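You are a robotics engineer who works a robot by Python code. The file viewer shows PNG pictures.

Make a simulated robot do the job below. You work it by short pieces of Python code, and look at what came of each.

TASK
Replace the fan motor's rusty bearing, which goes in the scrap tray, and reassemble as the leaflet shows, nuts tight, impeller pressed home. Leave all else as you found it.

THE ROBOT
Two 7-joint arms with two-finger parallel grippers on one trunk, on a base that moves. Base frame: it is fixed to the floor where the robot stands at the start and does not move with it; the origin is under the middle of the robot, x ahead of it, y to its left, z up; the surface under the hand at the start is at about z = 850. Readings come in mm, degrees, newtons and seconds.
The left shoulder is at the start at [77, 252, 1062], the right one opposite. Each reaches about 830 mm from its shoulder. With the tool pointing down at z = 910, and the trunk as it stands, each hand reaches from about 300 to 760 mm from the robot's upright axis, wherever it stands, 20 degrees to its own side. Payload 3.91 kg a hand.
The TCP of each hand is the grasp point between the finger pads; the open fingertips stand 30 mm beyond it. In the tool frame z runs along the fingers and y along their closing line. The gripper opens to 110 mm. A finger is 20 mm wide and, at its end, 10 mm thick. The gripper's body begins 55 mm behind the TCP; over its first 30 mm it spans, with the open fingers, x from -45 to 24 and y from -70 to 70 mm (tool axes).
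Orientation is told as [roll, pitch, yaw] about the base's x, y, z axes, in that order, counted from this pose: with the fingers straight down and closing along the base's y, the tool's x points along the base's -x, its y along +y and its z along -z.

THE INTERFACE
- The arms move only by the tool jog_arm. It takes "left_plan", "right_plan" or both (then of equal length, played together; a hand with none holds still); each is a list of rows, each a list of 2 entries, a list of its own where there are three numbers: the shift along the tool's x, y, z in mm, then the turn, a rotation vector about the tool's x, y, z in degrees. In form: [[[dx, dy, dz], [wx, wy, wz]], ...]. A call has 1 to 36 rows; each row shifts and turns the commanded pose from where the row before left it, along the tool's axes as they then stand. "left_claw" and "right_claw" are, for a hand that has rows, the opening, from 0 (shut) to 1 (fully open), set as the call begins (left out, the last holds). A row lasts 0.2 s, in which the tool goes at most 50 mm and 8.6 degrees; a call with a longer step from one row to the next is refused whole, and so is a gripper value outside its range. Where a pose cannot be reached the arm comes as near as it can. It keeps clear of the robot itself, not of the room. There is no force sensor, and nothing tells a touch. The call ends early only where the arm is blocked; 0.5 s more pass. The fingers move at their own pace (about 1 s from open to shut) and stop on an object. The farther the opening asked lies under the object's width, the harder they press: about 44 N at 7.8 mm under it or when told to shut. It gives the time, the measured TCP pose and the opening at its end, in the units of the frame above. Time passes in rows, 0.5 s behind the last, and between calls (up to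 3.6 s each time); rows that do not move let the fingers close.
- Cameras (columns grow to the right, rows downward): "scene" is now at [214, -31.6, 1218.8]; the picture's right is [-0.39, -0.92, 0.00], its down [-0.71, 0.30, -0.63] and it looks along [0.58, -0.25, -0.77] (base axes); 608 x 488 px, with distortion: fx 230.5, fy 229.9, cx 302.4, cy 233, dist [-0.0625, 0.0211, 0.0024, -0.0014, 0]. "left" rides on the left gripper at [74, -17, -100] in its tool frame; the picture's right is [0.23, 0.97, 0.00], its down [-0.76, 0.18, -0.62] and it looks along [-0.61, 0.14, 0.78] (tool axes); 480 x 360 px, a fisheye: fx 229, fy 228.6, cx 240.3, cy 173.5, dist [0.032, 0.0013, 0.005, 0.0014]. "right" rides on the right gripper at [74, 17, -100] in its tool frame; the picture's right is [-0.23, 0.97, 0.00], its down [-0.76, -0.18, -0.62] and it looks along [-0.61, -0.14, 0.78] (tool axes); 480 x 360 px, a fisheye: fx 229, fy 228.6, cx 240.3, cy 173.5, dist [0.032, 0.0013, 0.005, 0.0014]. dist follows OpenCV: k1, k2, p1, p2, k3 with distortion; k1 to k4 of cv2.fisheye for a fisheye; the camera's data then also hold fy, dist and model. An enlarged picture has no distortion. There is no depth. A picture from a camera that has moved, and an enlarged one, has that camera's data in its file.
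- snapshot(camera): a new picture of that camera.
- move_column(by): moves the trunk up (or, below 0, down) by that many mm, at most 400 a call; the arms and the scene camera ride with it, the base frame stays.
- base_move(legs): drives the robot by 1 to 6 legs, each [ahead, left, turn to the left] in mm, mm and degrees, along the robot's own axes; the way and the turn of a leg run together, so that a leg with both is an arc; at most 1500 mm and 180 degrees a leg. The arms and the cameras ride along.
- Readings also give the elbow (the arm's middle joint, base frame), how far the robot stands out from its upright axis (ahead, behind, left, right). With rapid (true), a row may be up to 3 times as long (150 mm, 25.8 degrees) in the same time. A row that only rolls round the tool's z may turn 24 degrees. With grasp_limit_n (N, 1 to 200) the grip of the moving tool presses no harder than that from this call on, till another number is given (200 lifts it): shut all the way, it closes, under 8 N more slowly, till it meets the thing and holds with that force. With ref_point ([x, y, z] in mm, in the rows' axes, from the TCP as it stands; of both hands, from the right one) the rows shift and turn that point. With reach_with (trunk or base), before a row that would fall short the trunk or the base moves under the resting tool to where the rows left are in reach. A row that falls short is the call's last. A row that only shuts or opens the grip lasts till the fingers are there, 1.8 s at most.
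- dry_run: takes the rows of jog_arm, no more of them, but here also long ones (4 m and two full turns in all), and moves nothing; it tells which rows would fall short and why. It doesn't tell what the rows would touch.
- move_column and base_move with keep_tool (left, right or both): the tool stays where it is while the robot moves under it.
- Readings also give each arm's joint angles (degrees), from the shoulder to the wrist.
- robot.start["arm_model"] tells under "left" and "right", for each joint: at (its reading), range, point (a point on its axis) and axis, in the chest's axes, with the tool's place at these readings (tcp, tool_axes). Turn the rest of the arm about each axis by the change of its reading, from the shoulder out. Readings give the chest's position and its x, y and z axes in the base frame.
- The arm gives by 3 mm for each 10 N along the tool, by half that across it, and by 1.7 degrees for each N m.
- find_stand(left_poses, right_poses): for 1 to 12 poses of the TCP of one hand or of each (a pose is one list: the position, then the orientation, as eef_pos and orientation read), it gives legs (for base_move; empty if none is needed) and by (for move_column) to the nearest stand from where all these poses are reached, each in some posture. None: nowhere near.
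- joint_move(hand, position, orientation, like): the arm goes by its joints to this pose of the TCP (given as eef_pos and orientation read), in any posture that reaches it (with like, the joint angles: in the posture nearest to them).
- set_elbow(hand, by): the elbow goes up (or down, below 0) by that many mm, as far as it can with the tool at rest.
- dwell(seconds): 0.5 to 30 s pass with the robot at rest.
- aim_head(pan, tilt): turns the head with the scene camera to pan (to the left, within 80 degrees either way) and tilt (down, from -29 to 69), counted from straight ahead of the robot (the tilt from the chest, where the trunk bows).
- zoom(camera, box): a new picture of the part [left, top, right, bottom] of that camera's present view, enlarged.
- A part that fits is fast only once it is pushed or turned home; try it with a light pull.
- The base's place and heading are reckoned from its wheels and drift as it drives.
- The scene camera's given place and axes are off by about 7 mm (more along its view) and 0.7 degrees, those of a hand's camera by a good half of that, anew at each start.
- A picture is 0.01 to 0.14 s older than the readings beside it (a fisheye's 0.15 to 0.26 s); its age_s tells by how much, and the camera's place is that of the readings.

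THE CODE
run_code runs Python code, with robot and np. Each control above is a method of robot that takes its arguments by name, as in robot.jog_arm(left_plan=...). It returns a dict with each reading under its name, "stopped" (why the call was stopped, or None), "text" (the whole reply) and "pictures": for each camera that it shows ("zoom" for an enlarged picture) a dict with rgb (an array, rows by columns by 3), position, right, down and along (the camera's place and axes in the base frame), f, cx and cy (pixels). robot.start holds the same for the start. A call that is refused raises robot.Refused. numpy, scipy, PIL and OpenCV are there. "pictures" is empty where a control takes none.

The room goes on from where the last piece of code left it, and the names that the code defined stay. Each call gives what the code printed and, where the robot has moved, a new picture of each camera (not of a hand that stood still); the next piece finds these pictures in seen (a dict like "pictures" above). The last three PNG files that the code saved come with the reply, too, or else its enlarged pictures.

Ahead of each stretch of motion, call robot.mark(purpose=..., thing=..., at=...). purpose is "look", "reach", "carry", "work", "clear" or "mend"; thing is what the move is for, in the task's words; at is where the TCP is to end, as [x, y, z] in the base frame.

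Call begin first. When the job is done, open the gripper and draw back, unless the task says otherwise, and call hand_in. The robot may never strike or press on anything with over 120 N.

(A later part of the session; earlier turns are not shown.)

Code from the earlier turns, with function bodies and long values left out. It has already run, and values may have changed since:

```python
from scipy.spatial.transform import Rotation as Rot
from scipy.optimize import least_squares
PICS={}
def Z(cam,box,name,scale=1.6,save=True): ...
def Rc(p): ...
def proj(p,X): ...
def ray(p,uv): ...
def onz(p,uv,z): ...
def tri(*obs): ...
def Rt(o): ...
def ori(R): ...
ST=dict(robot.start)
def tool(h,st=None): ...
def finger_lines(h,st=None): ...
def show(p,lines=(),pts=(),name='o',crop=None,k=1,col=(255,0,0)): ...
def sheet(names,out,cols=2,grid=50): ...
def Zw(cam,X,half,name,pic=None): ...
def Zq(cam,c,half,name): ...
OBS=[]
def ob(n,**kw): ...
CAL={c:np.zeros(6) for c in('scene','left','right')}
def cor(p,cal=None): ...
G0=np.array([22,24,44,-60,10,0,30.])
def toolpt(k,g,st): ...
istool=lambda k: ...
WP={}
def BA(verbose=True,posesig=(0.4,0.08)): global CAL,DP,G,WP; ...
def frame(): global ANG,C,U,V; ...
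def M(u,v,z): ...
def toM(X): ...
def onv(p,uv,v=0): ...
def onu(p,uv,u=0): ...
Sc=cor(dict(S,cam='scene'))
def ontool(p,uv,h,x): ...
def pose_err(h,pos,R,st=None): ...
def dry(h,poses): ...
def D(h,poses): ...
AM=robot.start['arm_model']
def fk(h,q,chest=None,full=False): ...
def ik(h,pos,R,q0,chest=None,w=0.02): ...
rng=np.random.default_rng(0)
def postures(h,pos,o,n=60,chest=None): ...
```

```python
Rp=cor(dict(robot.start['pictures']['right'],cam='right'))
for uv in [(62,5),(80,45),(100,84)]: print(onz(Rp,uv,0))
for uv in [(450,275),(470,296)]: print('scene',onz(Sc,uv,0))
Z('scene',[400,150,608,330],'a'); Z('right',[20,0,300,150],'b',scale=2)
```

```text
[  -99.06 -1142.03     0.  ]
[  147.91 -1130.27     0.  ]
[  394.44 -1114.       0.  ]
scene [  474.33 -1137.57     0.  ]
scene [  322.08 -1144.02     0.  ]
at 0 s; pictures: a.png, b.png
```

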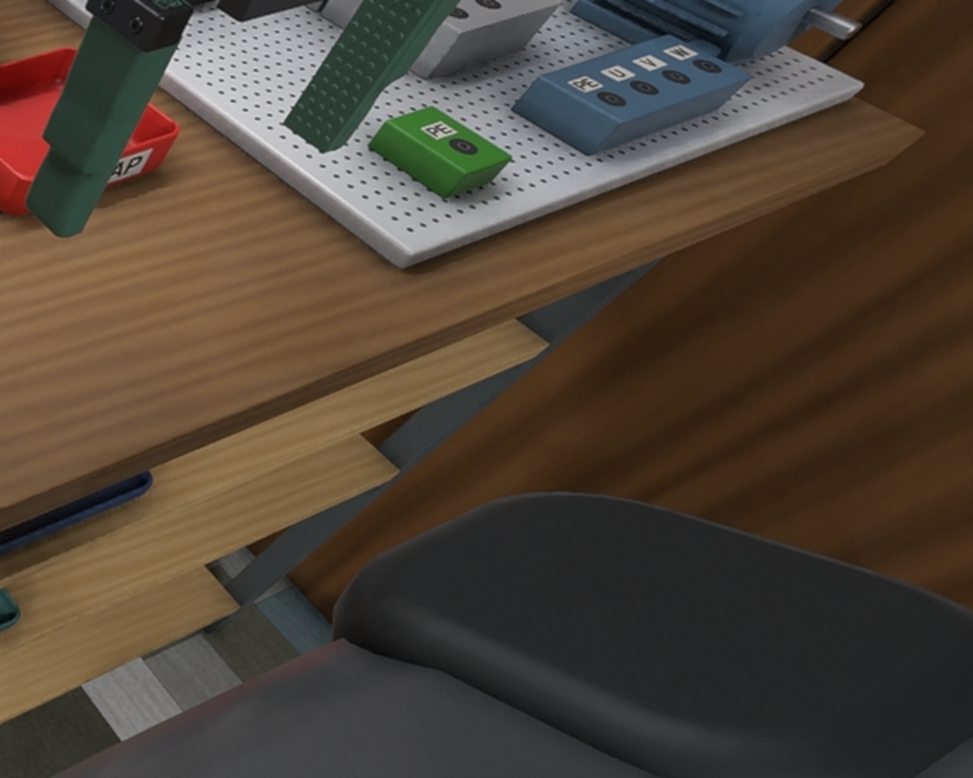

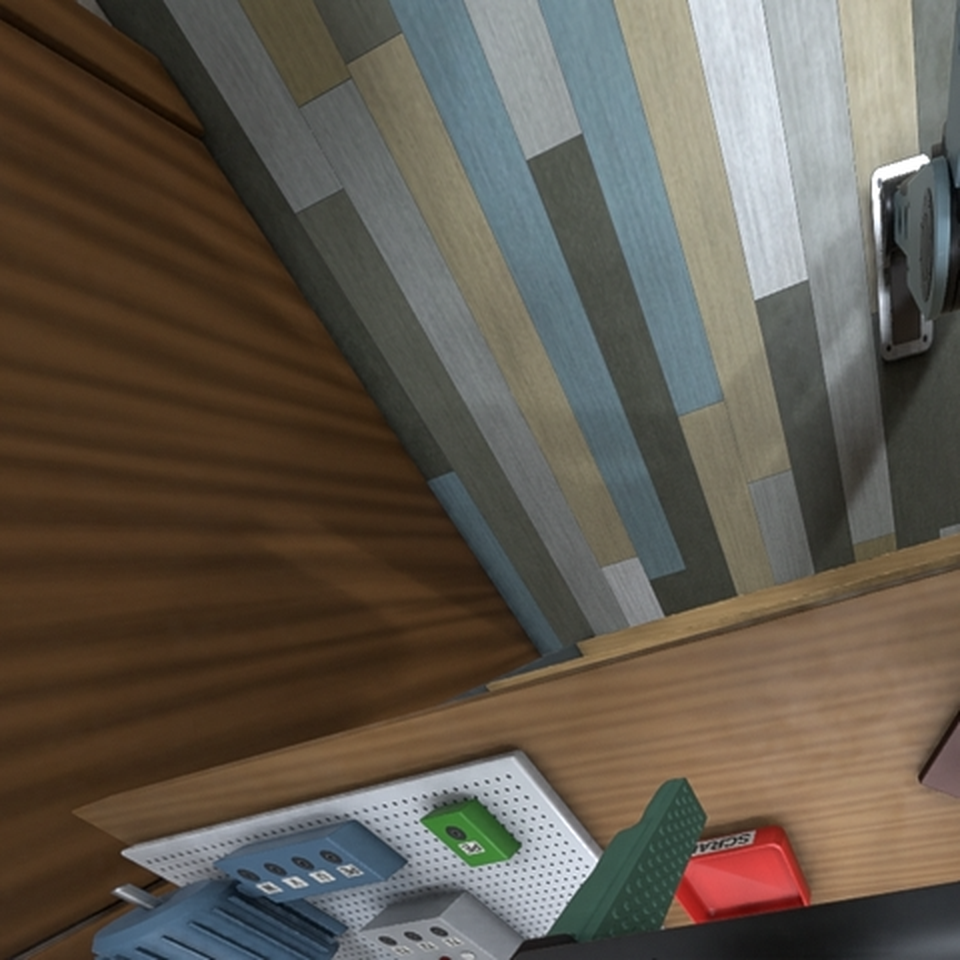

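```python
from scipy.spatial.transform import Slerp
CMD={h:tool(h) for h in('left','right')}
def asR(o): 
    if np.isscalar(o): return Rt([0,0,o])
    o=np.asarray(o,float); return o if o.ndim==2 else Rt(o)
def plan(start,wps,rad=30,vmax=40,wmax=8,acc=14):
    """wps: (pos, orientation[, mm per row]) -> list of (pos,R), one per row, corners rounded"""
    P=[np.array(start[0],float)]+[np.array(w[0],float) for w in wps]; Rs=[start[1]]+[asR(w[1]) for w in wps]
    vs=[w[2] if len(w)>2 else vmax for w in wps]
    n=len(wps); sl=Slerp(np.arange(n+1),Rot.from_matrix(Rs)); Ls=[np.linalg.norm(P[i+1]-P[i]) for i in range(n)]
    s=np.linspace(0,n,200*n+1); X=np.array([P[min(int(a),n-1)]+(a-min(int(a),n-1))*(P[min(int(a),n-1)+1]-P[min(int(a),n-1)]) for a in s])
    rads=rad if np.ndim(rad) else [rad]*(n-1)
    for i in range(1,n):
        if Ls[i-1]<1e-6 or Ls[i]<1e-6 or rads[i-1]<=0: continue
        r=min(rads[i-1],Ls[i-1]*.5,Ls[i]*.5); a=i-r/Ls[i-1]; b=i+r/Ls[i]
        A=P[i]+(P[i-1]-P[i])*r/Ls[i-1]; B=P[i]+(P[i+1]-P[i])*r/Ls[i]
        for j in np.where((s>a)&(s<b))[0]:
            t=.5*(s[j]-a)/(i-a) if s[j]<i else .5+.5*(s[j]-i)/(b-i)
            X[j]=(1-t)**2*A+2*t*(1-t)*P[i]+t*t*B
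    RR=sl(s); dl=np.linalg.norm(np.diff(X,axis=0),axis=1); da=np.degrees((RR[:-1].inv()*RR[1:]).magnitude())
    ds=np.maximum(np.maximum(dl,da*vmax/wmax),1e-6); seg=np.minimum(s[:-1].astype(int),n-1)
    v=np.minimum(vmax,np.array(vs)[seg]*ds/np.maximum(dl,1e-9)); v=np.r_[1.5,np.minimum(v[1:],v[:-1]),1.5]
    for j in range(1,len(v)): v[j]=min(v[j],np.sqrt(v[j-1]**2+2*acc*ds[j-1]))
    for j in range(len(v)-2,-1,-1): v[j]=min(v[j],np.sqrt(v[j+1]**2+2*acc*ds[j]))
    T=np.r_[0,np.cumsum(ds/((v[1:]+v[:-1])/2))]; N=max(1,int(np.ceil(T[-1])))
    ts=np.arange(1,N+1)*T[-1]/N; sk=np.interp(ts,T,s)
    return [(np.array([np.interp(t,T,X[:,k]) for k in range(3)]),sl(min(a,n)).as_matrix()) for t,a in zip(ts,sk)]
def torows(start,poses):
    t,R0=start; rows=[]
    for p,R in poses:
        rows.append([[round(float(x),3) for x in R0.T@(p-t)],[round(float(x),3) for x in Rot.from_matrix(R0.T@R).as_rotvec(degrees=True)]]); t,R0=p,R
    return rows
def upd(r,h=None):
    global ST
    ST=dict(ST); ST.update({k:v for k,v in r.items() if k!='pictures'})
    if r.get('stopped'): print('STOPPED',r['stopped'])
    for l in r['text'].split('\n'):
        if 'short' in l or 'block' in l or 'back' in l: print('!!',l)
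def rep(h):
    t,R=tool(h); print(h,'t=%.1f'%ST['clock'],t,np.array(ST[h+'_orientation']),'open',ST[h+'_opening'],'meas-cmd',t-CMD[h][0],Rot.from_matrix(R@CMD[h][1].T).as_rotvec(degrees=True),'q',np.round(ST[h+'_joint angles']))
def run(h,poses,mm=None,**kw):
    for i in range(0,len(poses),36):
        ch=poses[i:i+36]; a={h+'_plan':torows(CMD[h],ch)}
        if mm is not None: a[h+'_claw']=float(min(1,max(0,mm/110)))
        r=robot.jog_arm(**a,**kw); CMD[h]=ch[-1]; upd(r)
        if r.get('stopped') or 'short' in r['text']:
            rep(h); print(r['text']); CMD[h]=tool(h); raise RuntimeError('move ended early')
    rep(h); return r
def go(h,wps,mm=None,rad=30,vmax=40,check=True,**kw):
    poses=plan(CMD[h],wps,rad=rad,vmax=vmax)
    if check:
        d=robot.dry_run(**{h+'_plan':torows(CMD[h],poses[:36])})['text']
        if 'every row' not in d: raise RuntimeError(d)
    return run(h,poses,mm,**kw)
def grip(h,mm,**kw): return run(h,[CMD[h]],mm,**kw)
def mark(p,t,at): robot.mark(purpose=p,thing=t,at=[float(x) for x in at])
_Z=Z
def Z(cam,box,name,scale=1.6,save=True):
    p=_Z(cam,box,name,scale,save); p['st']=ST; return p
mark('reach','impeller',[473,-3,1078])
r=go('left',[([473,-3,1078],ANG)],mm=52)
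print(r['text'])
```

```text
left t=2.4 [ 472.6   -2.3 1079.6] [ 0.   0.1 54.4] open 51.7 meas-cmd [-0.4  0.7  1.6] [-0.08  0.06  0.18] q [146.  10. -85.  84. -67. 101. -48.]
clock: 2.4
left_eef_pos: [472.6, -2.3, 1079.6]
left_orientation: [0.0, 0.1, 54.4]
left_opening: 51.7
left_joint angles: [146.2, 10.5, -84.8, 84.4, -67.1, 101.2, -48.2]
left_elbow: [380.6, 283.3, 1197.4]
right_eef_pos: [375.1, -323.0, 1033.9]
right_orientation: [0.0, -0.1, 0.0]
right_opening: 109.9
right_joint angles: [21.7, 123.8, 28.0, 125.5, 125.4, -82.1, 44.6]
right_elbow: [140.1, -519.6, 1249.4]
left joints allow a turn about the tool's z of: [120.0, -230.0]
trunk travel left (down, up): [-325.0, 189.0]
robot x, y, heading: [3.1, -3.1, 0.2]
stands out: [532.0, 312.0, 346.0, 601.0]
chest position: [59.5, -0.1, 1072.3]
chest axes: [[0.8451, 0.0, -0.5347], [0.0, 1.0, 0.0], [0.5347, 0.0, 0.8451]]
head pan, tilt: [-22.8, 50.6]
at 2 s; pictures: scene, left
```

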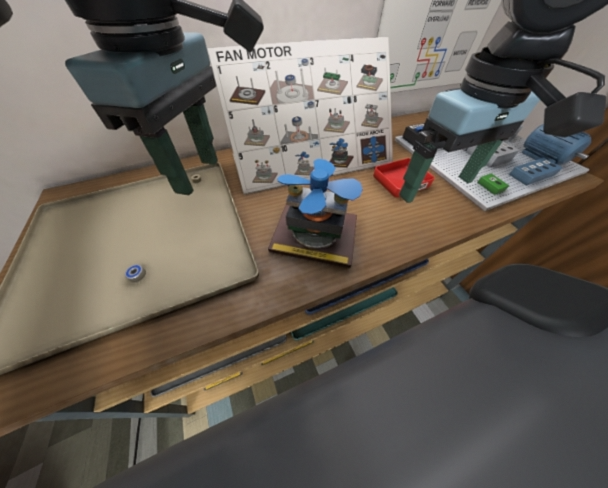

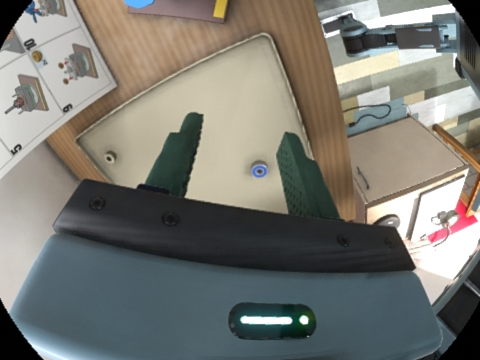

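```python
Zq('scene',(196,179),30,'s_x');Zq('left',(110,158),30,'l_x');Zq('scene',(135,272),30,'s_nb');Zq('left',(259,170),30,'l_nb')
sheet(['s_x','l_x','s_nb','l_nb'],'a')
Zq('left',(220,25),25,'l2_a');Zq('left',(265,40),30,'l2_t');Zq('scene',(252,275),30,'s_t');Zq('left',(70,75),45,'l2_leaf')
sheet(['l2_a','l2_t','s_t','l2_leaf'],'b')
Zq('scene',(255,165),30,'s_leaf');Zq('scene',(185,175),30,'s2_lt');Zq('scene',(160,108),45,'s2_ls');Zq('left',(240,130),62,'l2_f')
sheet(['s_leaf','s2_lt','s2_ls','l2_f'],'c')
for n in('lt1','l_x'):
    p=PICS[n]; t,R=tool('left',p['st']); print(R.T@(p['position']-t),(R.T@Rc(p).T).T.ravel())
```

```text
[  72.8  -17.2 -100.6] [ 0.23  0.97 -0.   -0.76  0.18 -0.62 -0.6   0.14  0.78]
[ 72.17 -17.11 -99.37] [ 0.23  0.97  0.   -0.76  0.18 -0.62 -0.61  0.14  0.78]
at 2 s; pictures: a.png, b.png, c.png
```

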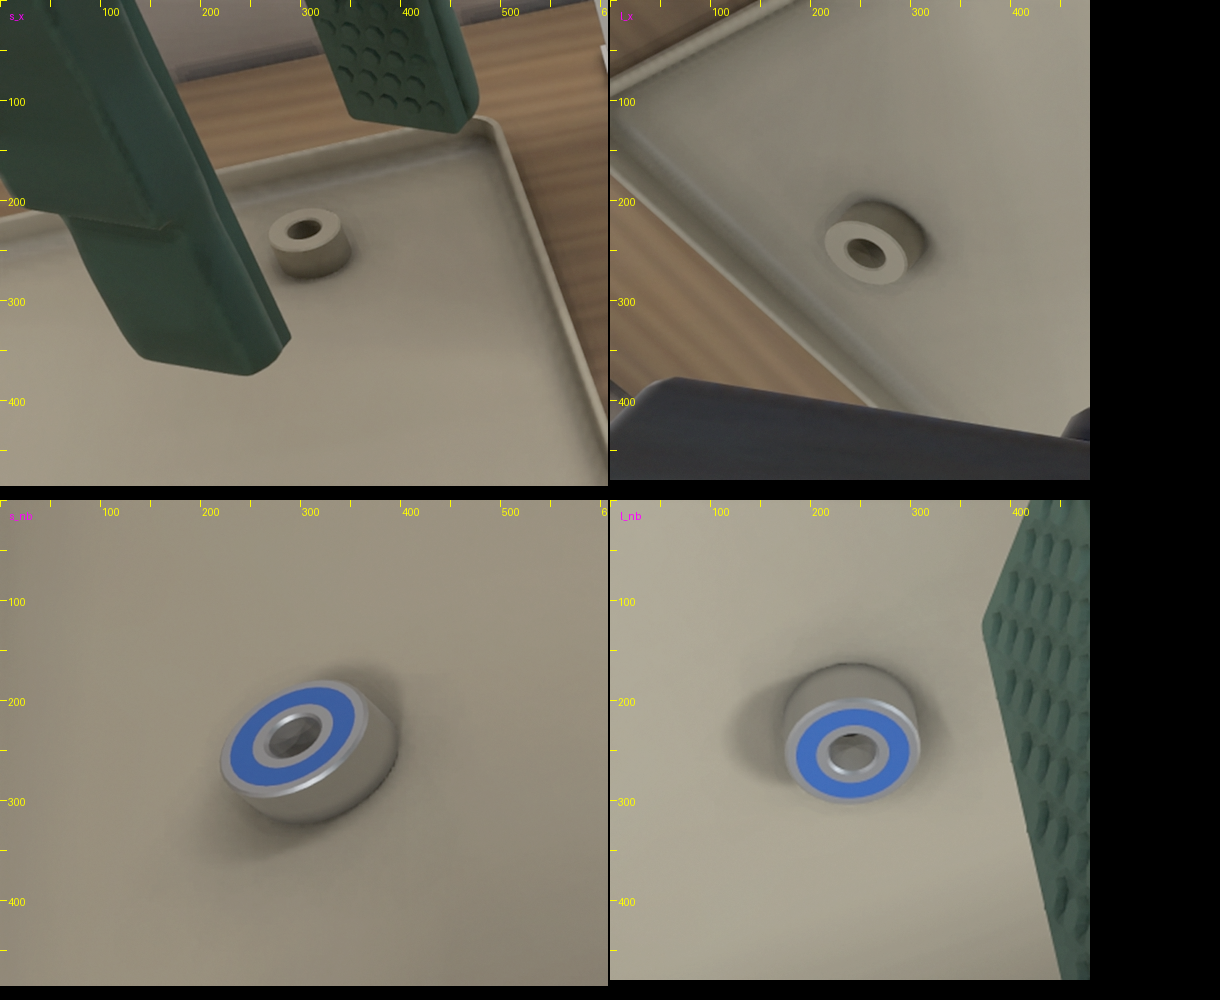

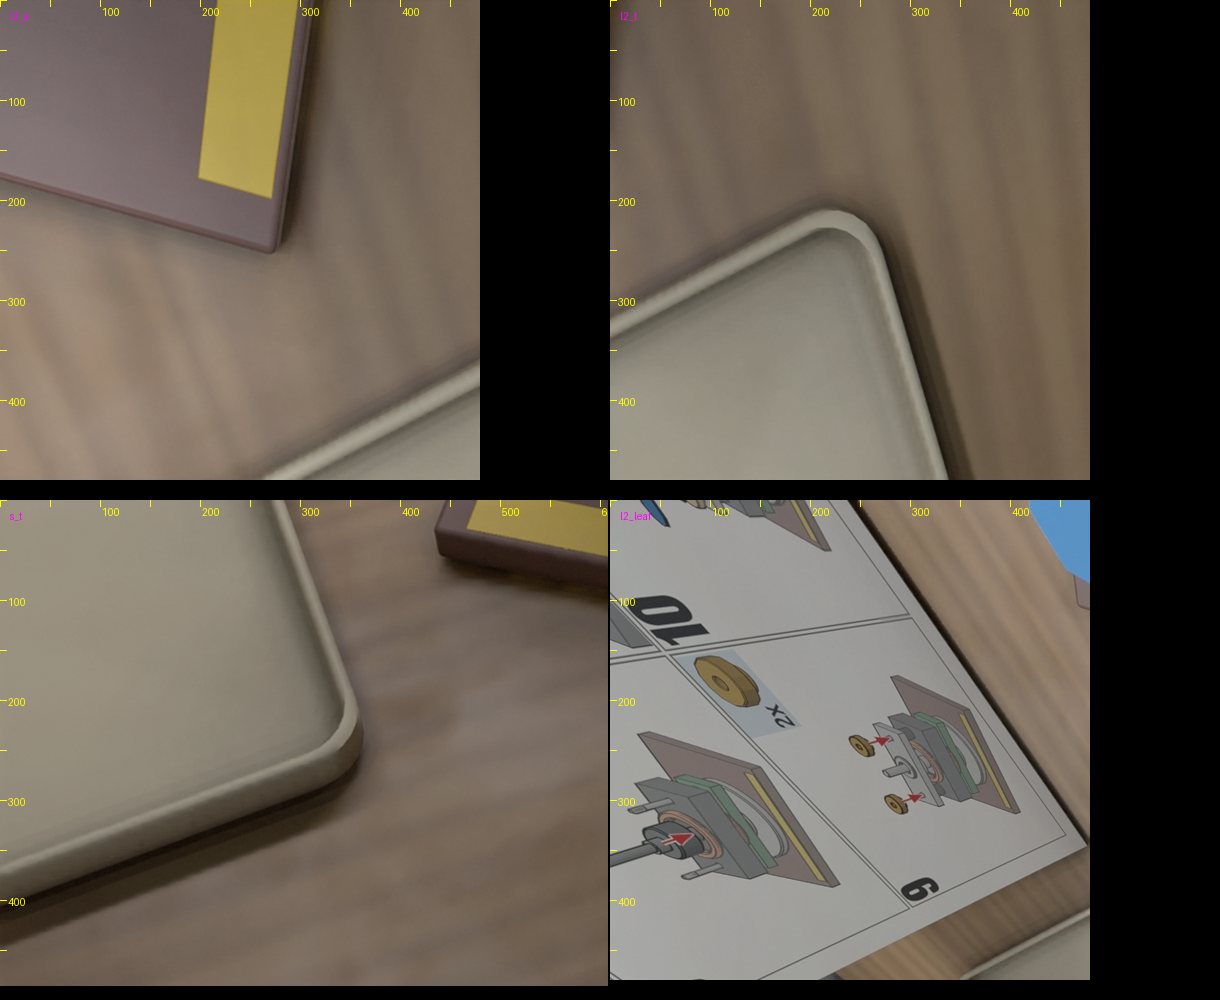

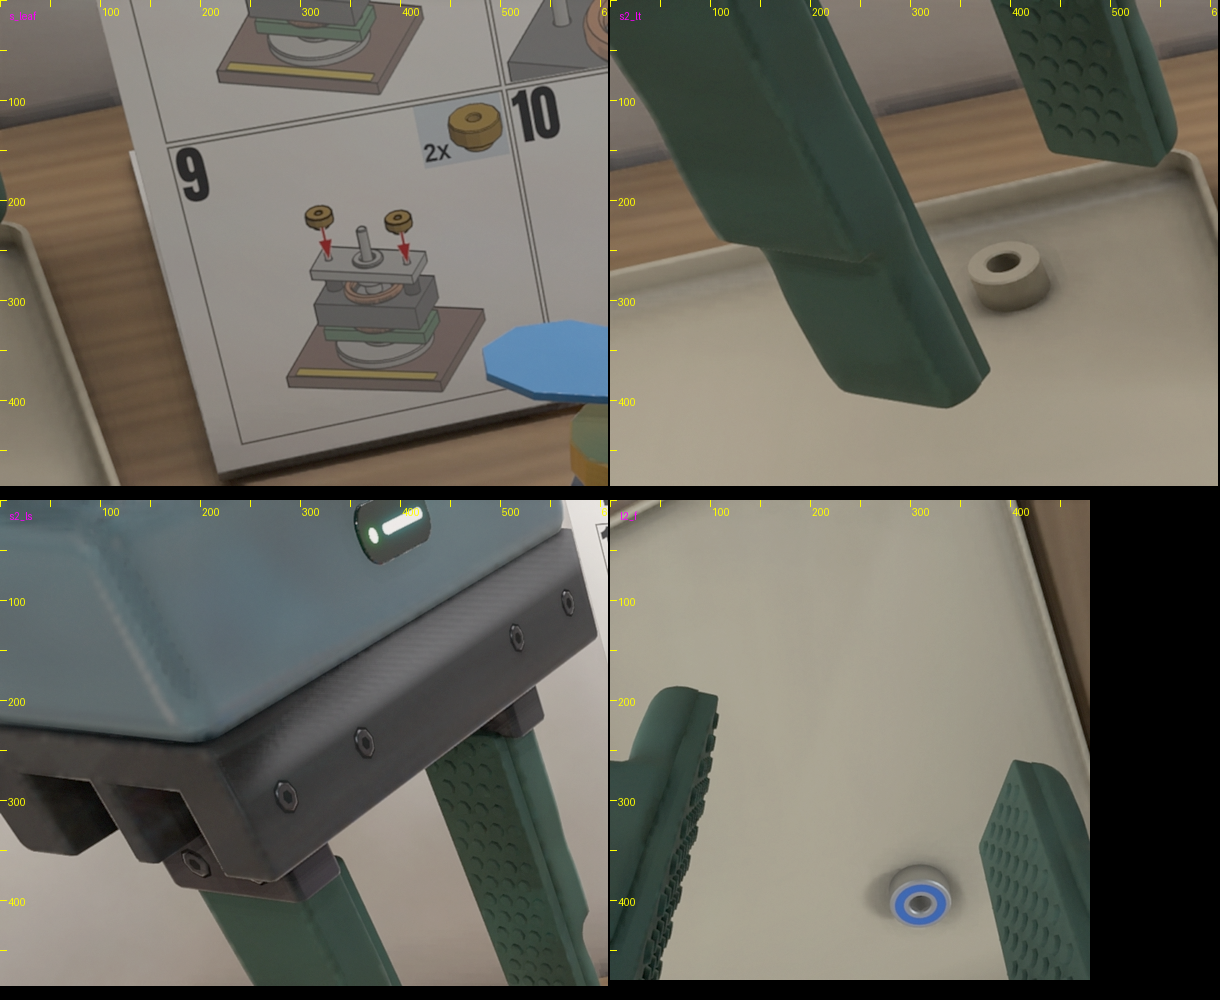

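```python
ob('s_x',sock=(304,229.5)); ob('l_x',sock=(256,253)); ob('s_nb',nb=(293,236)); ob('l_nb',nb=(242.5,252.5))
ob('l2_a',labNL=(272,198),labFL=(198,178)); ob('s_t',labNL=(466,29))
ob('l2_leaf',lf9=(456,335),lfnut=(111,183)); ob('s_leaf',lf9=(242,443),lfnut=(473,117))
ob('s2_ls',Ls_pb=(287,296,2),Ls_pa=(365,243,2),Ls_ma=(517,138,2),Ls_mb=(568,103,2))
ob('l2_f',Lt_mp=(108,195,2),Lt_pp=(405,259,2),Lt_pm=(368,347,2))
BA(); frame()
LOG=[]
def log(h='left'):
    p=robot.snapshot(camera=h)['pictures'][h]; t,R=tool(h); P,Rf=fk(h,ST[h+'_joint angles'])
    LOG.append(dict(h=h,cam=p['position'],Rc=Rc(p),t=t,R=R,fk=P,Rf=Rf,cmd=CMD[h]))
    print('mount by reading',R.T@(p['position']-t),'by cmd',CMD[h][1].T@(p['position']-CMD[h][0]),'by fk',Rf.T@(p['position']-P))
log()
mark('reach','impeller',[473,-173,1078])
r=robot.base_move(legs=[[0,-170,0]]); upd(r); print(r['text'])
```

```text
scene [ 2.44  2.25 -8.65 -0.04  0.24 -0.34] +- [0.64 0.77 0.71 0.13 0.1  0.09]
left [-1.22  2.18  0.74  0.06  0.09  0.12] +- [0.16 0.42 0.58 0.12 0.07 0.06]
right [-2.53  2.18  5.09 -0.03  0.07  0.2 ] +- [0.15 0.43 0.57 0.13 0.07 0.06]
G [ 23.58  25.23  45.99 -64.27   9.71   0.94  30.04] [0.28 0.09 0.14 0.59 0.1  0.18 0.49]
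PE [ 428.26 -654.71  881.3 ] [2.47 6.65 3.95]
T2 [ 522.66 -789.49  891.22] [ 8.   18.4   8.43]
T3 [ 525.38 -826.86  888.2 ] [10.32 24.94 10.89]
labFL [474.94 -85.78 862.7 ] [0.57 0.23 0.87]
labFR [ 390.63 -202.69  862.77] [0.47 0.33 0.85]
labNL [464.38 -78.27 862.78] [0.55 0.22 0.87]
labNR [ 380.19 -195.1   862.76] [0.46 0.32 0.85]
lf9 [653.16 -74.76 863.39] [2.11 0.52 2.19]
lfnut [ 688.64 -166.06  931.86] [2.62 0.9  2.13]
nb [507.17 167.52 868.18] [0.79 0.79 1.34]
nutL [ 496.93 -141.32  965.94] [1.01 0.71 1.1 ]
peg [ 399.57 -594.58  861.3 ] [1.46 3.92 2.82]
sock [747.79  33.93 867.53] [2.37 0.82 2.24]
rms 0.7909922454040081
[ 473.6  -173.68    0.  ] 54.21069406868037 39.89330076826094 63.259999071126074
mount by reading [ 72.17 -17.11 -99.37] by cmd [  71.61  -16.6  -101.1 ] by fk [ 71.66 -16.97 -99.13]
clock: 4.7
left_eef_pos: [474.3, -174.9, 1079.4]
left_orientation: [0.0, 0.2, 54.4]
left_opening: 51.7
left_joint angles: [146.2, 10.5, -84.8, 84.5, -67.1, 101.1, -48.3]
left_elbow: [380.2, 112.5, 1200.1]
right_eef_pos: [377.5, -495.1, 1035.4]
right_orientation: [0.0, -0.1, 0.1]
right_opening: 109.9
right_joint angles: [21.7, 123.8, 28.0, 125.5, 125.4, -82.0, 44.6]
right_elbow: [142.6, -691.9, 1250.5]
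trunk travel left (down, up): [-324.0, 191.0]
robot x, y, heading: [2.2, -171.1, 0.3]
stands out: [532.0, 312.0, 347.0, 601.0]
chest position: [60.6, -172.8, 1071.2]
chest axes: [[0.8451, 0.0021, -0.5347], [-0.0029, 1.0, -0.0006], [0.5347, 0.0021, 0.8451]]
head pan, tilt: [-22.8, 50.6]
at 5 s; pictures: scene, right, left
```

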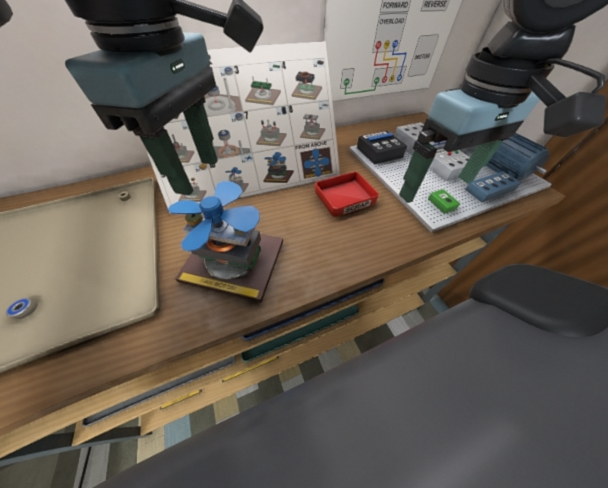

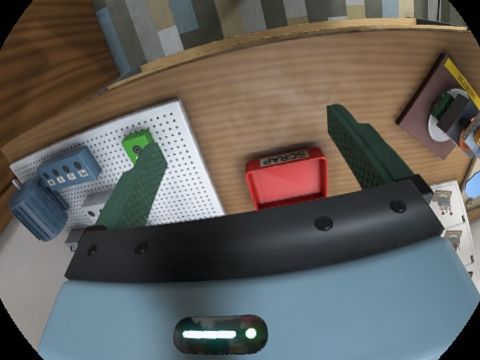

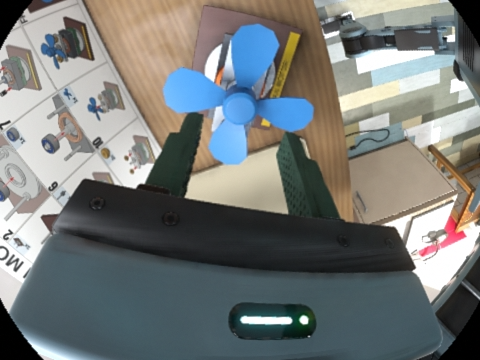

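```python
for p in PICS.values(): p.setdefault('ep',0)
_Z2=Z
def Z(cam,box,name,scale=1.6,save=True):
    p=_Z2(cam,box,name,scale,save); p['ep']=1; return p
log();log('right')
for h in CMD: CMD[h]=tool(h)
Z('scene',[165,185,290,305],'S3'); Z('left',[160,0,325,170],'L3',scale=2)
Z('right',[385,50,480,190],'R3',scale=2)
```

```text
mount by reading [ 72.41 -14.45 -99.85] by cmd [ 210.71 -116.22 -101.5 ] by fk [  71.84  -15.67 -100.73]
mount by reading [ 75.19  18.83 -99.23] by cmd [  72.82 -153.4  -100.73] by fk [  74.23   18.42 -100.42]
at 5 s; pictures: S3.png, L3.png, R3.png
```

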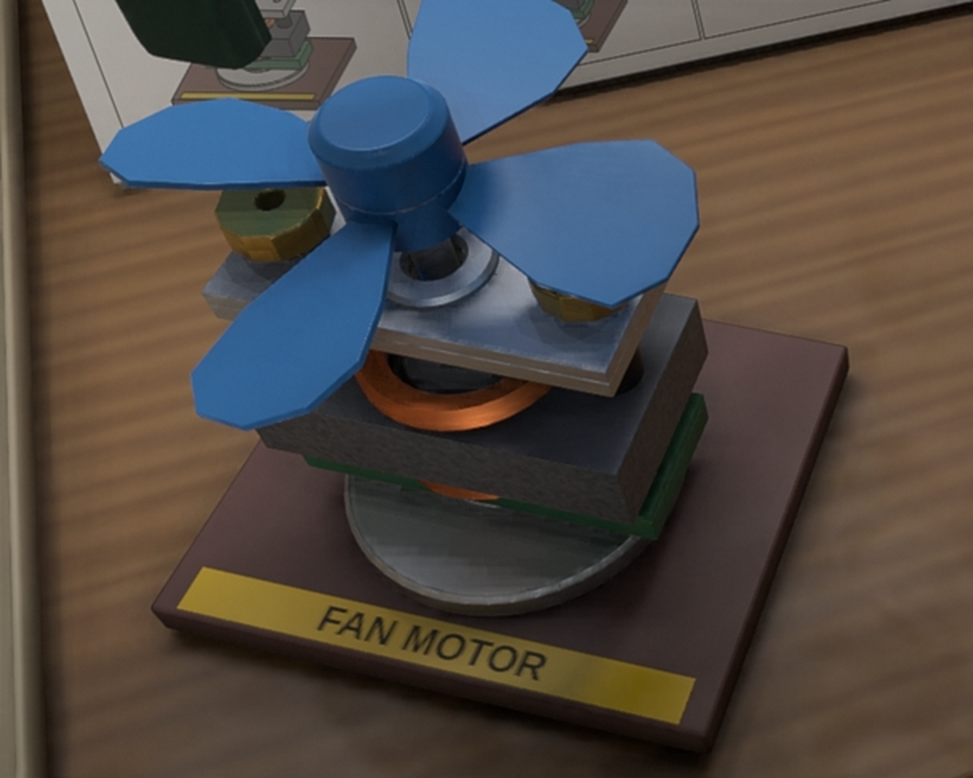

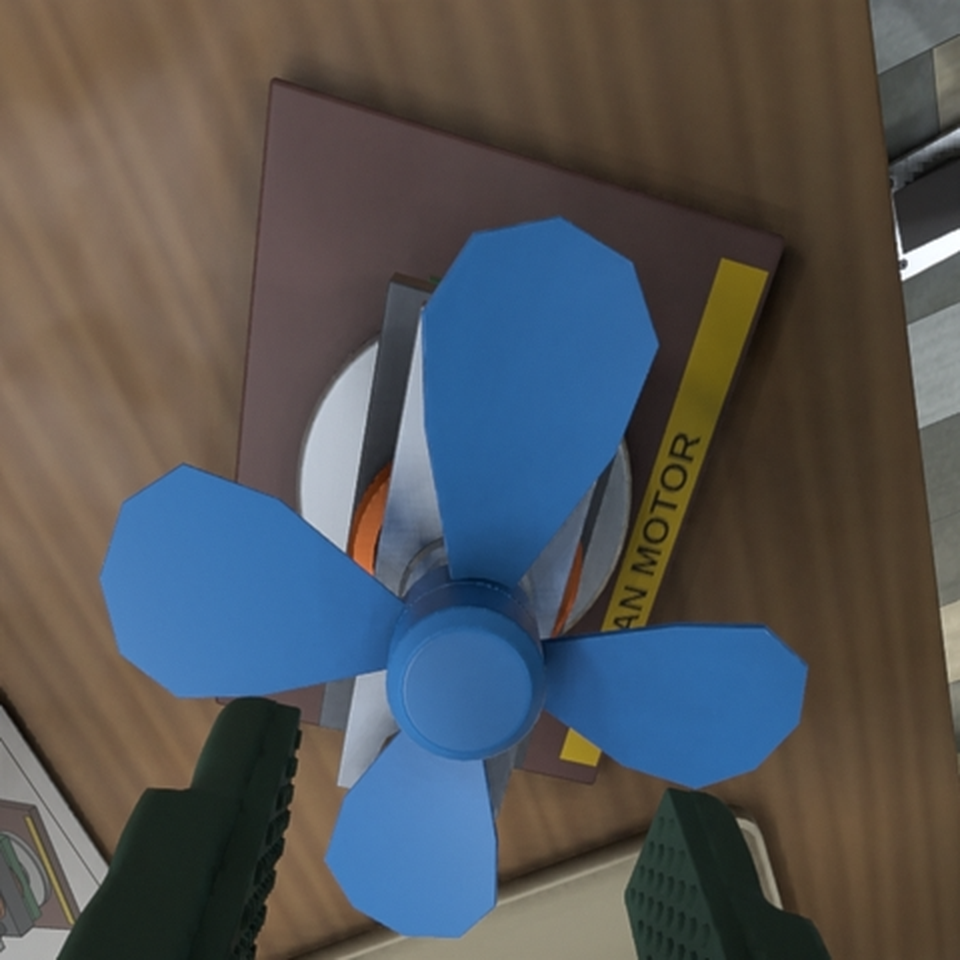

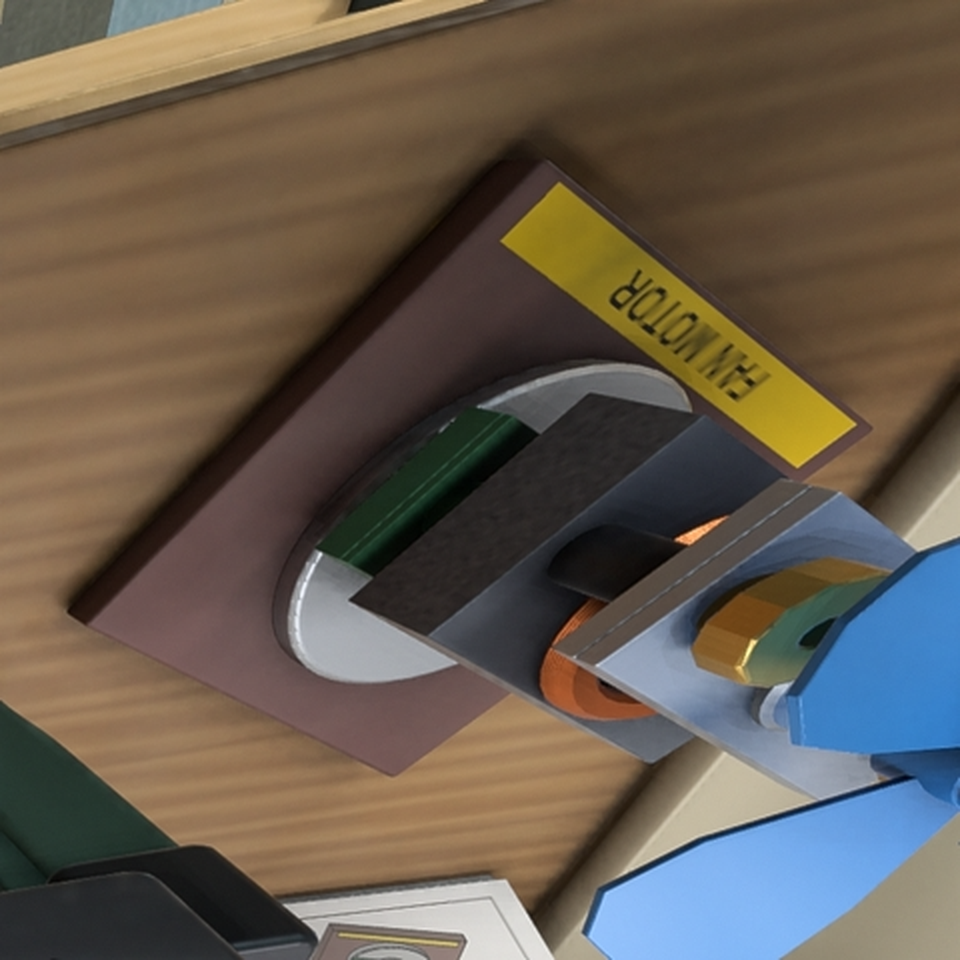

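```python
MT={'left':np.array([72.4,-16.5,-100.]),'right':np.array([74.5,18.2,-100.])}
def _mr(h):
    Rs=[tool(h,p['st'])[1].T@Rc(p).T for n,p in PICS.items() if p['cam']==h and n in('lt1','l_x','L3','rt1','R3')]
    return Rot.from_matrix(Rs).mean().as_matrix()
MR={h:_mr(h) for h in MT}
def toolc(p):
    h=p['cam']; R=Rc(p).T@MR[h].T; return p['position']-R@MT[h],R
TP={}  # (clock,hand)->tool pose from own camera
for p in PICS.values():
    if p['cam']!='scene': TP[(p['st']['clock'],p['cam'])]=toolc(p)
def now(h='left'):
    p=dict(robot.snapshot(camera=h)['pictures'][h],cam=h); TP[(ST['clock'],h)]=toolc(p); return toolc(p)
def toolpt(k,g,st):
    h='left' if k[0]=='L' else 'right'; t,R=TP[(st['clock'],h)]; s=1 if k[3]=='p' else -1
    if k[1]=='s': q=[g[0],s*(g[1] if k[4]=='a' else g[2]),g[3]]
    else: q=[g[4]*(1 if k[4]=='p' else -1),s*(st[h+'_opening']/2+g[5]),g[6]]
    return t+R@np.array(q)
EP=np.zeros(6); PIV=np.array([470,-170,860.])
def BA(verbose=True,posesig=(0.3,0.06),only=None):
    global CAL,G,WP,DP,EP
    names=sorted({o[2] for o in OBS if not istool(o[2])})
    X0=[WP[k] if k in WP else tri(*[(cor(PICS[o[0]]),o[1]) for o in OBS if o[2]==k])[0] for k in names]
    cams=['scene','left','right']
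    vk=lambda p:(p['cam'],p['st']['clock'])
    views=sorted({vk(PICS[o[0]]) for o in OBS}); nv=len(views)
    bypic={}
    for i,o in enumerate(OBS):
        p=PICS[o[0]]; tl=istool(o[2]); own=tl and p['cam']!='scene' and p['cam'][0].upper()==o[2][0]
        bypic.setdefault((o[0],own),[]).append(i)
    UV=np.array([o[1] for o in OBS]); SG=np.array([o[3] for o in OBS])[:,None]
    def unpack(x):
        return {c:x[6*i:6*i+6] for i,c in enumerate(cams)},x[18:25],x[25:31],x[31:31+6*nv].reshape(-1,6),dict(zip(names,x[31+6*nv:].reshape(-1,3)))
    def res(x,raw=False):
        cal,g,ep,dv,W=unpack(x); E=np.zeros((len(OBS),2)); Re=Rot.from_rotvec(np.radians(ep[3:])).as_matrix()
        for (n,own),idx in bypic.items():
            p=PICS[n]; q=cor(p,{p['cam']:cal[p['cam']]+(0 if own else dv[views.index(vk(p))])})
            X=[toolpt(OBS[i][2],g,p['st']) if istool(OBS[i][2]) else (W[OBS[i][2]] if p['ep']==1 else PIV+Re@(W[OBS[i][2]]-PIV)+ep[:3]) for i in idx]
            E[idx]=proj(q,np.array(X))-UV[idx]
        if raw: return E
        z=np.array([W[k][2] for k in W if k.startswith('lab')])
        return np.r_[(E/SG).ravel(),cal['scene']/[5,5,7,.5,.5,.5],cal['left']/[2.5,2.5,3.5,.3,.3,.3],cal['right']/[2.5,2.5,3.5,.3,.3,.3],(g-G0)/[10,10,10,10,1,1,.5],ep/[6,6,.5,.1,.1,.6],(dv/([posesig[0]]*3+[posesig[1]]*3)).ravel(),(z-z.mean())/.15]
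    x0=np.r_[CAL['scene'],CAL['left'],CAL['right'],G,EP,np.zeros(6*nv),np.ravel(X0)]
    s=least_squares(res,x0,loss='soft_l1',f_scale=2,max_nfev=25)
    CAL,G,EP,dv,WP=unpack(s.x); DP=dict(zip(views,dv))
    sd=np.sqrt(np.diag(np.linalg.inv(s.jac.T@s.jac))); cs,gs,_,_,Ws=unpack(sd)
    if verbose:
        for c in cams: print(c,CAL[c],'+-',cs[c])
        print('G',G,'EP',EP)
        for k in WP:
            if only is None or k in only: print(k,WP[k],Ws[k])
        for v in views: print(v,DP[v])
        rr=res(s.x,True); print('rms',np.sqrt((rr**2).mean()))
        for o,e in zip(OBS,rr):
            if np.linalg.norm(e)>2.5*o[3]: print('  bad',o[0],o[2],e)
Zq('scene',(483,143),38,'s3_rs');Zq('scene',(160,108),45,'s3_ls');Zq('scene',(440,200),30,'s3_pe');Zq('right',(140,145),40,'r3_pe')
sheet(['s3_rs','s3_ls','s3_pe','r3_pe'],'a')
Zq('scene',(22,305),22,'s3_nb');Zq('scene',(150,195),32,'s3_sock');Zq('left',(239,105),30,'l3_hub');Zq('right',(286,180),50,'r3_scrap')
sheet(['s3_nb','s3_sock','l3_hub','r3_scrap'],'b')
Zq('scene',(345,192),35,'s3_scrap');Zq('scene',(215,205),30,'s3_hub')
sheet(['s3_scrap','s3_hub'],'c')
```

```text
Traceback (most recent call last):
  File "code22", line 11, in <module>
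    if p['cam']!='scene': TP[(p['st']['clock'],p['cam'])]=toolc(p)
                              ~^^^^^^
KeyError: 'st'
at 5 s; pictures: none, as the robot has not moved
```

```python
for p in PICS.values(): p.setdefault('st',robot.start)
for p in PICS.values():
    if p['cam']!='scene': TP[(p['st']['clock'],p['cam'])]=toolc(p)
def now(h='left'):
    p=dict(robot.snapshot(camera=h)['pictures'][h],cam=h); TP[(ST['clock'],h)]=toolc(p); return toolc(p)
def toolpt(k,g,st):
    h='left' if k[0]=='L' else 'right'; t,R=TP[(st['clock'],h)]; s=1 if k[3]=='p' else -1
    if k[1]=='s': q=[g[0],s*(g[1] if k[4]=='a' else g[2]),g[3]]
    else: q=[g[4]*(1 if k[4]=='p' else -1),s*(st[h+'_opening']/2+g[5]),g[6]]
    return t+R@np.array(q)
EP=np.zeros(6); PIV=np.array([470,-170,860.])
def BA(verbose=True,posesig=(0.3,0.06),only=None):
    global CAL,G,WP,DP,EP
    names=sorted({o[2] for o in OBS if not istool(o[2])})
    X0=[WP[k] if k in WP else tri(*[(cor(PICS[o[0]]),o[1]) for o in OBS if o[2]==k])[0] for k in names]
    cams=['scene','left','right']
    vk=lambda p:(p['cam'],p['st']['clock'])
    views=sorted({vk(PICS[o[0]]) for o in OBS}); nv=len(views)
    bypic={}
    for i,o in enumerate(OBS):
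        p=PICS[o[0]]; tl=istool(o[2]); own=tl and p['cam']!='scene' and p['cam'][0].upper()==o[2][0]
        bypic.setdefault((o[0],own),[]).append(i)
    UV=np.array([o[1] for o in OBS]); SG=np.array([o[3] for o in OBS])[:,None]
    def unpack(x):
        return {c:x[6*i:6*i+6] for i,c in enumerate(cams)},x[18:25],x[25:31],x[31:31+6*nv].reshape(-1,6),dict(zip(names,x[31+6*nv:].reshape(-1,3)))
    def res(x,raw=False):
        cal,g,ep,dv,W=unpack(x); E=np.zeros((len(OBS),2)); Re=Rot.from_rotvec(np.radians(ep[3:])).as_matrix()
        for (n,own),idx in bypic.items():
            p=PICS[n]; q=cor(p,{p['cam']:cal[p['cam']]+(0 if own else dv[views.index(vk(p))])})
            X=[toolpt(OBS[i][2],g,p['st']) if istool(OBS[i][2]) else (W[OBS[i][2]] if p['ep']==1 else PIV+Re@(W[OBS[i][2]]-PIV)+ep[:3]) for i in idx]
            E[idx]=proj(q,np.array(X))-UV[idx]
        if raw: return E
        z=np.array([W[k][2] for k in W if k.startswith('lab')])
        return np.r_[(E/SG).ravel(),cal['scene']/[5,5,7,.5,.5,.5],cal['left']/[2.5,2.5,3.5,.3,.3,.3],cal['right']/[2.5,2.5,3.5,.3,.3,.3],(g-G0)/[10,10,10,10,1,1,.5],ep/[6,6,.5,.1,.1,.6],(dv/([posesig[0]]*3+[posesig[1]]*3)).ravel(),(z-z.mean())/.15]
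    x0=np.r_[CAL['scene'],CAL['left'],CAL['right'],G,EP,np.zeros(6*nv),np.ravel(X0)]
    s=least_squares(res,x0,loss='soft_l1',f_scale=2,max_nfev=25)
    CAL,G,EP,dv,WP=unpack(s.x); DP=dict(zip(views,dv))
    sd=np.sqrt(np.diag(np.linalg.inv(s.jac.T@s.jac))); cs,gs,_,_,Ws=unpack(sd)
    if verbose:
        for c in cams: print(c,CAL[c],'+-',cs[c])
        print('G',G,'EP',EP)
        for k in WP:
            if only is None or k in only: print(k,WP[k],Ws[k])
        for v in views: print(v,DP[v])
        rr=res(s.x,True); print('rms',np.sqrt((rr**2).mean()))
        for o,e in zip(OBS,rr):
            if np.linalg.norm(e)>2.5*o[3]: print('  bad',o[0],o[2],e)
Zq('scene',(483,143),38,'s3_rs');Zq('scene',(160,108),45,'s3_ls');Zq('scene',(440,200),30,'s3_pe');Zq('right',(140,145),40,'r3_pe')
sheet(['s3_rs','s3_ls','s3_pe','r3_pe'],'a')
Zq('scene',(22,305),22,'s3_nb');Zq('scene',(150,195),32,'s3_sock');Zq('left',(239,105),30,'l3_hub');Zq('right',(286,180),50,'r3_scrap')
sheet(['s3_nb','s3_sock','l3_hub','r3_scrap'],'b')
Zq('scene',(345,192),35,'s3_scrap');Zq('scene',(215,205),30,'s3_hub')
sheet(['s3_scrap','s3_hub'],'c')
```

```text
at 5 s; pictures: a.png, b.png, c.png
```

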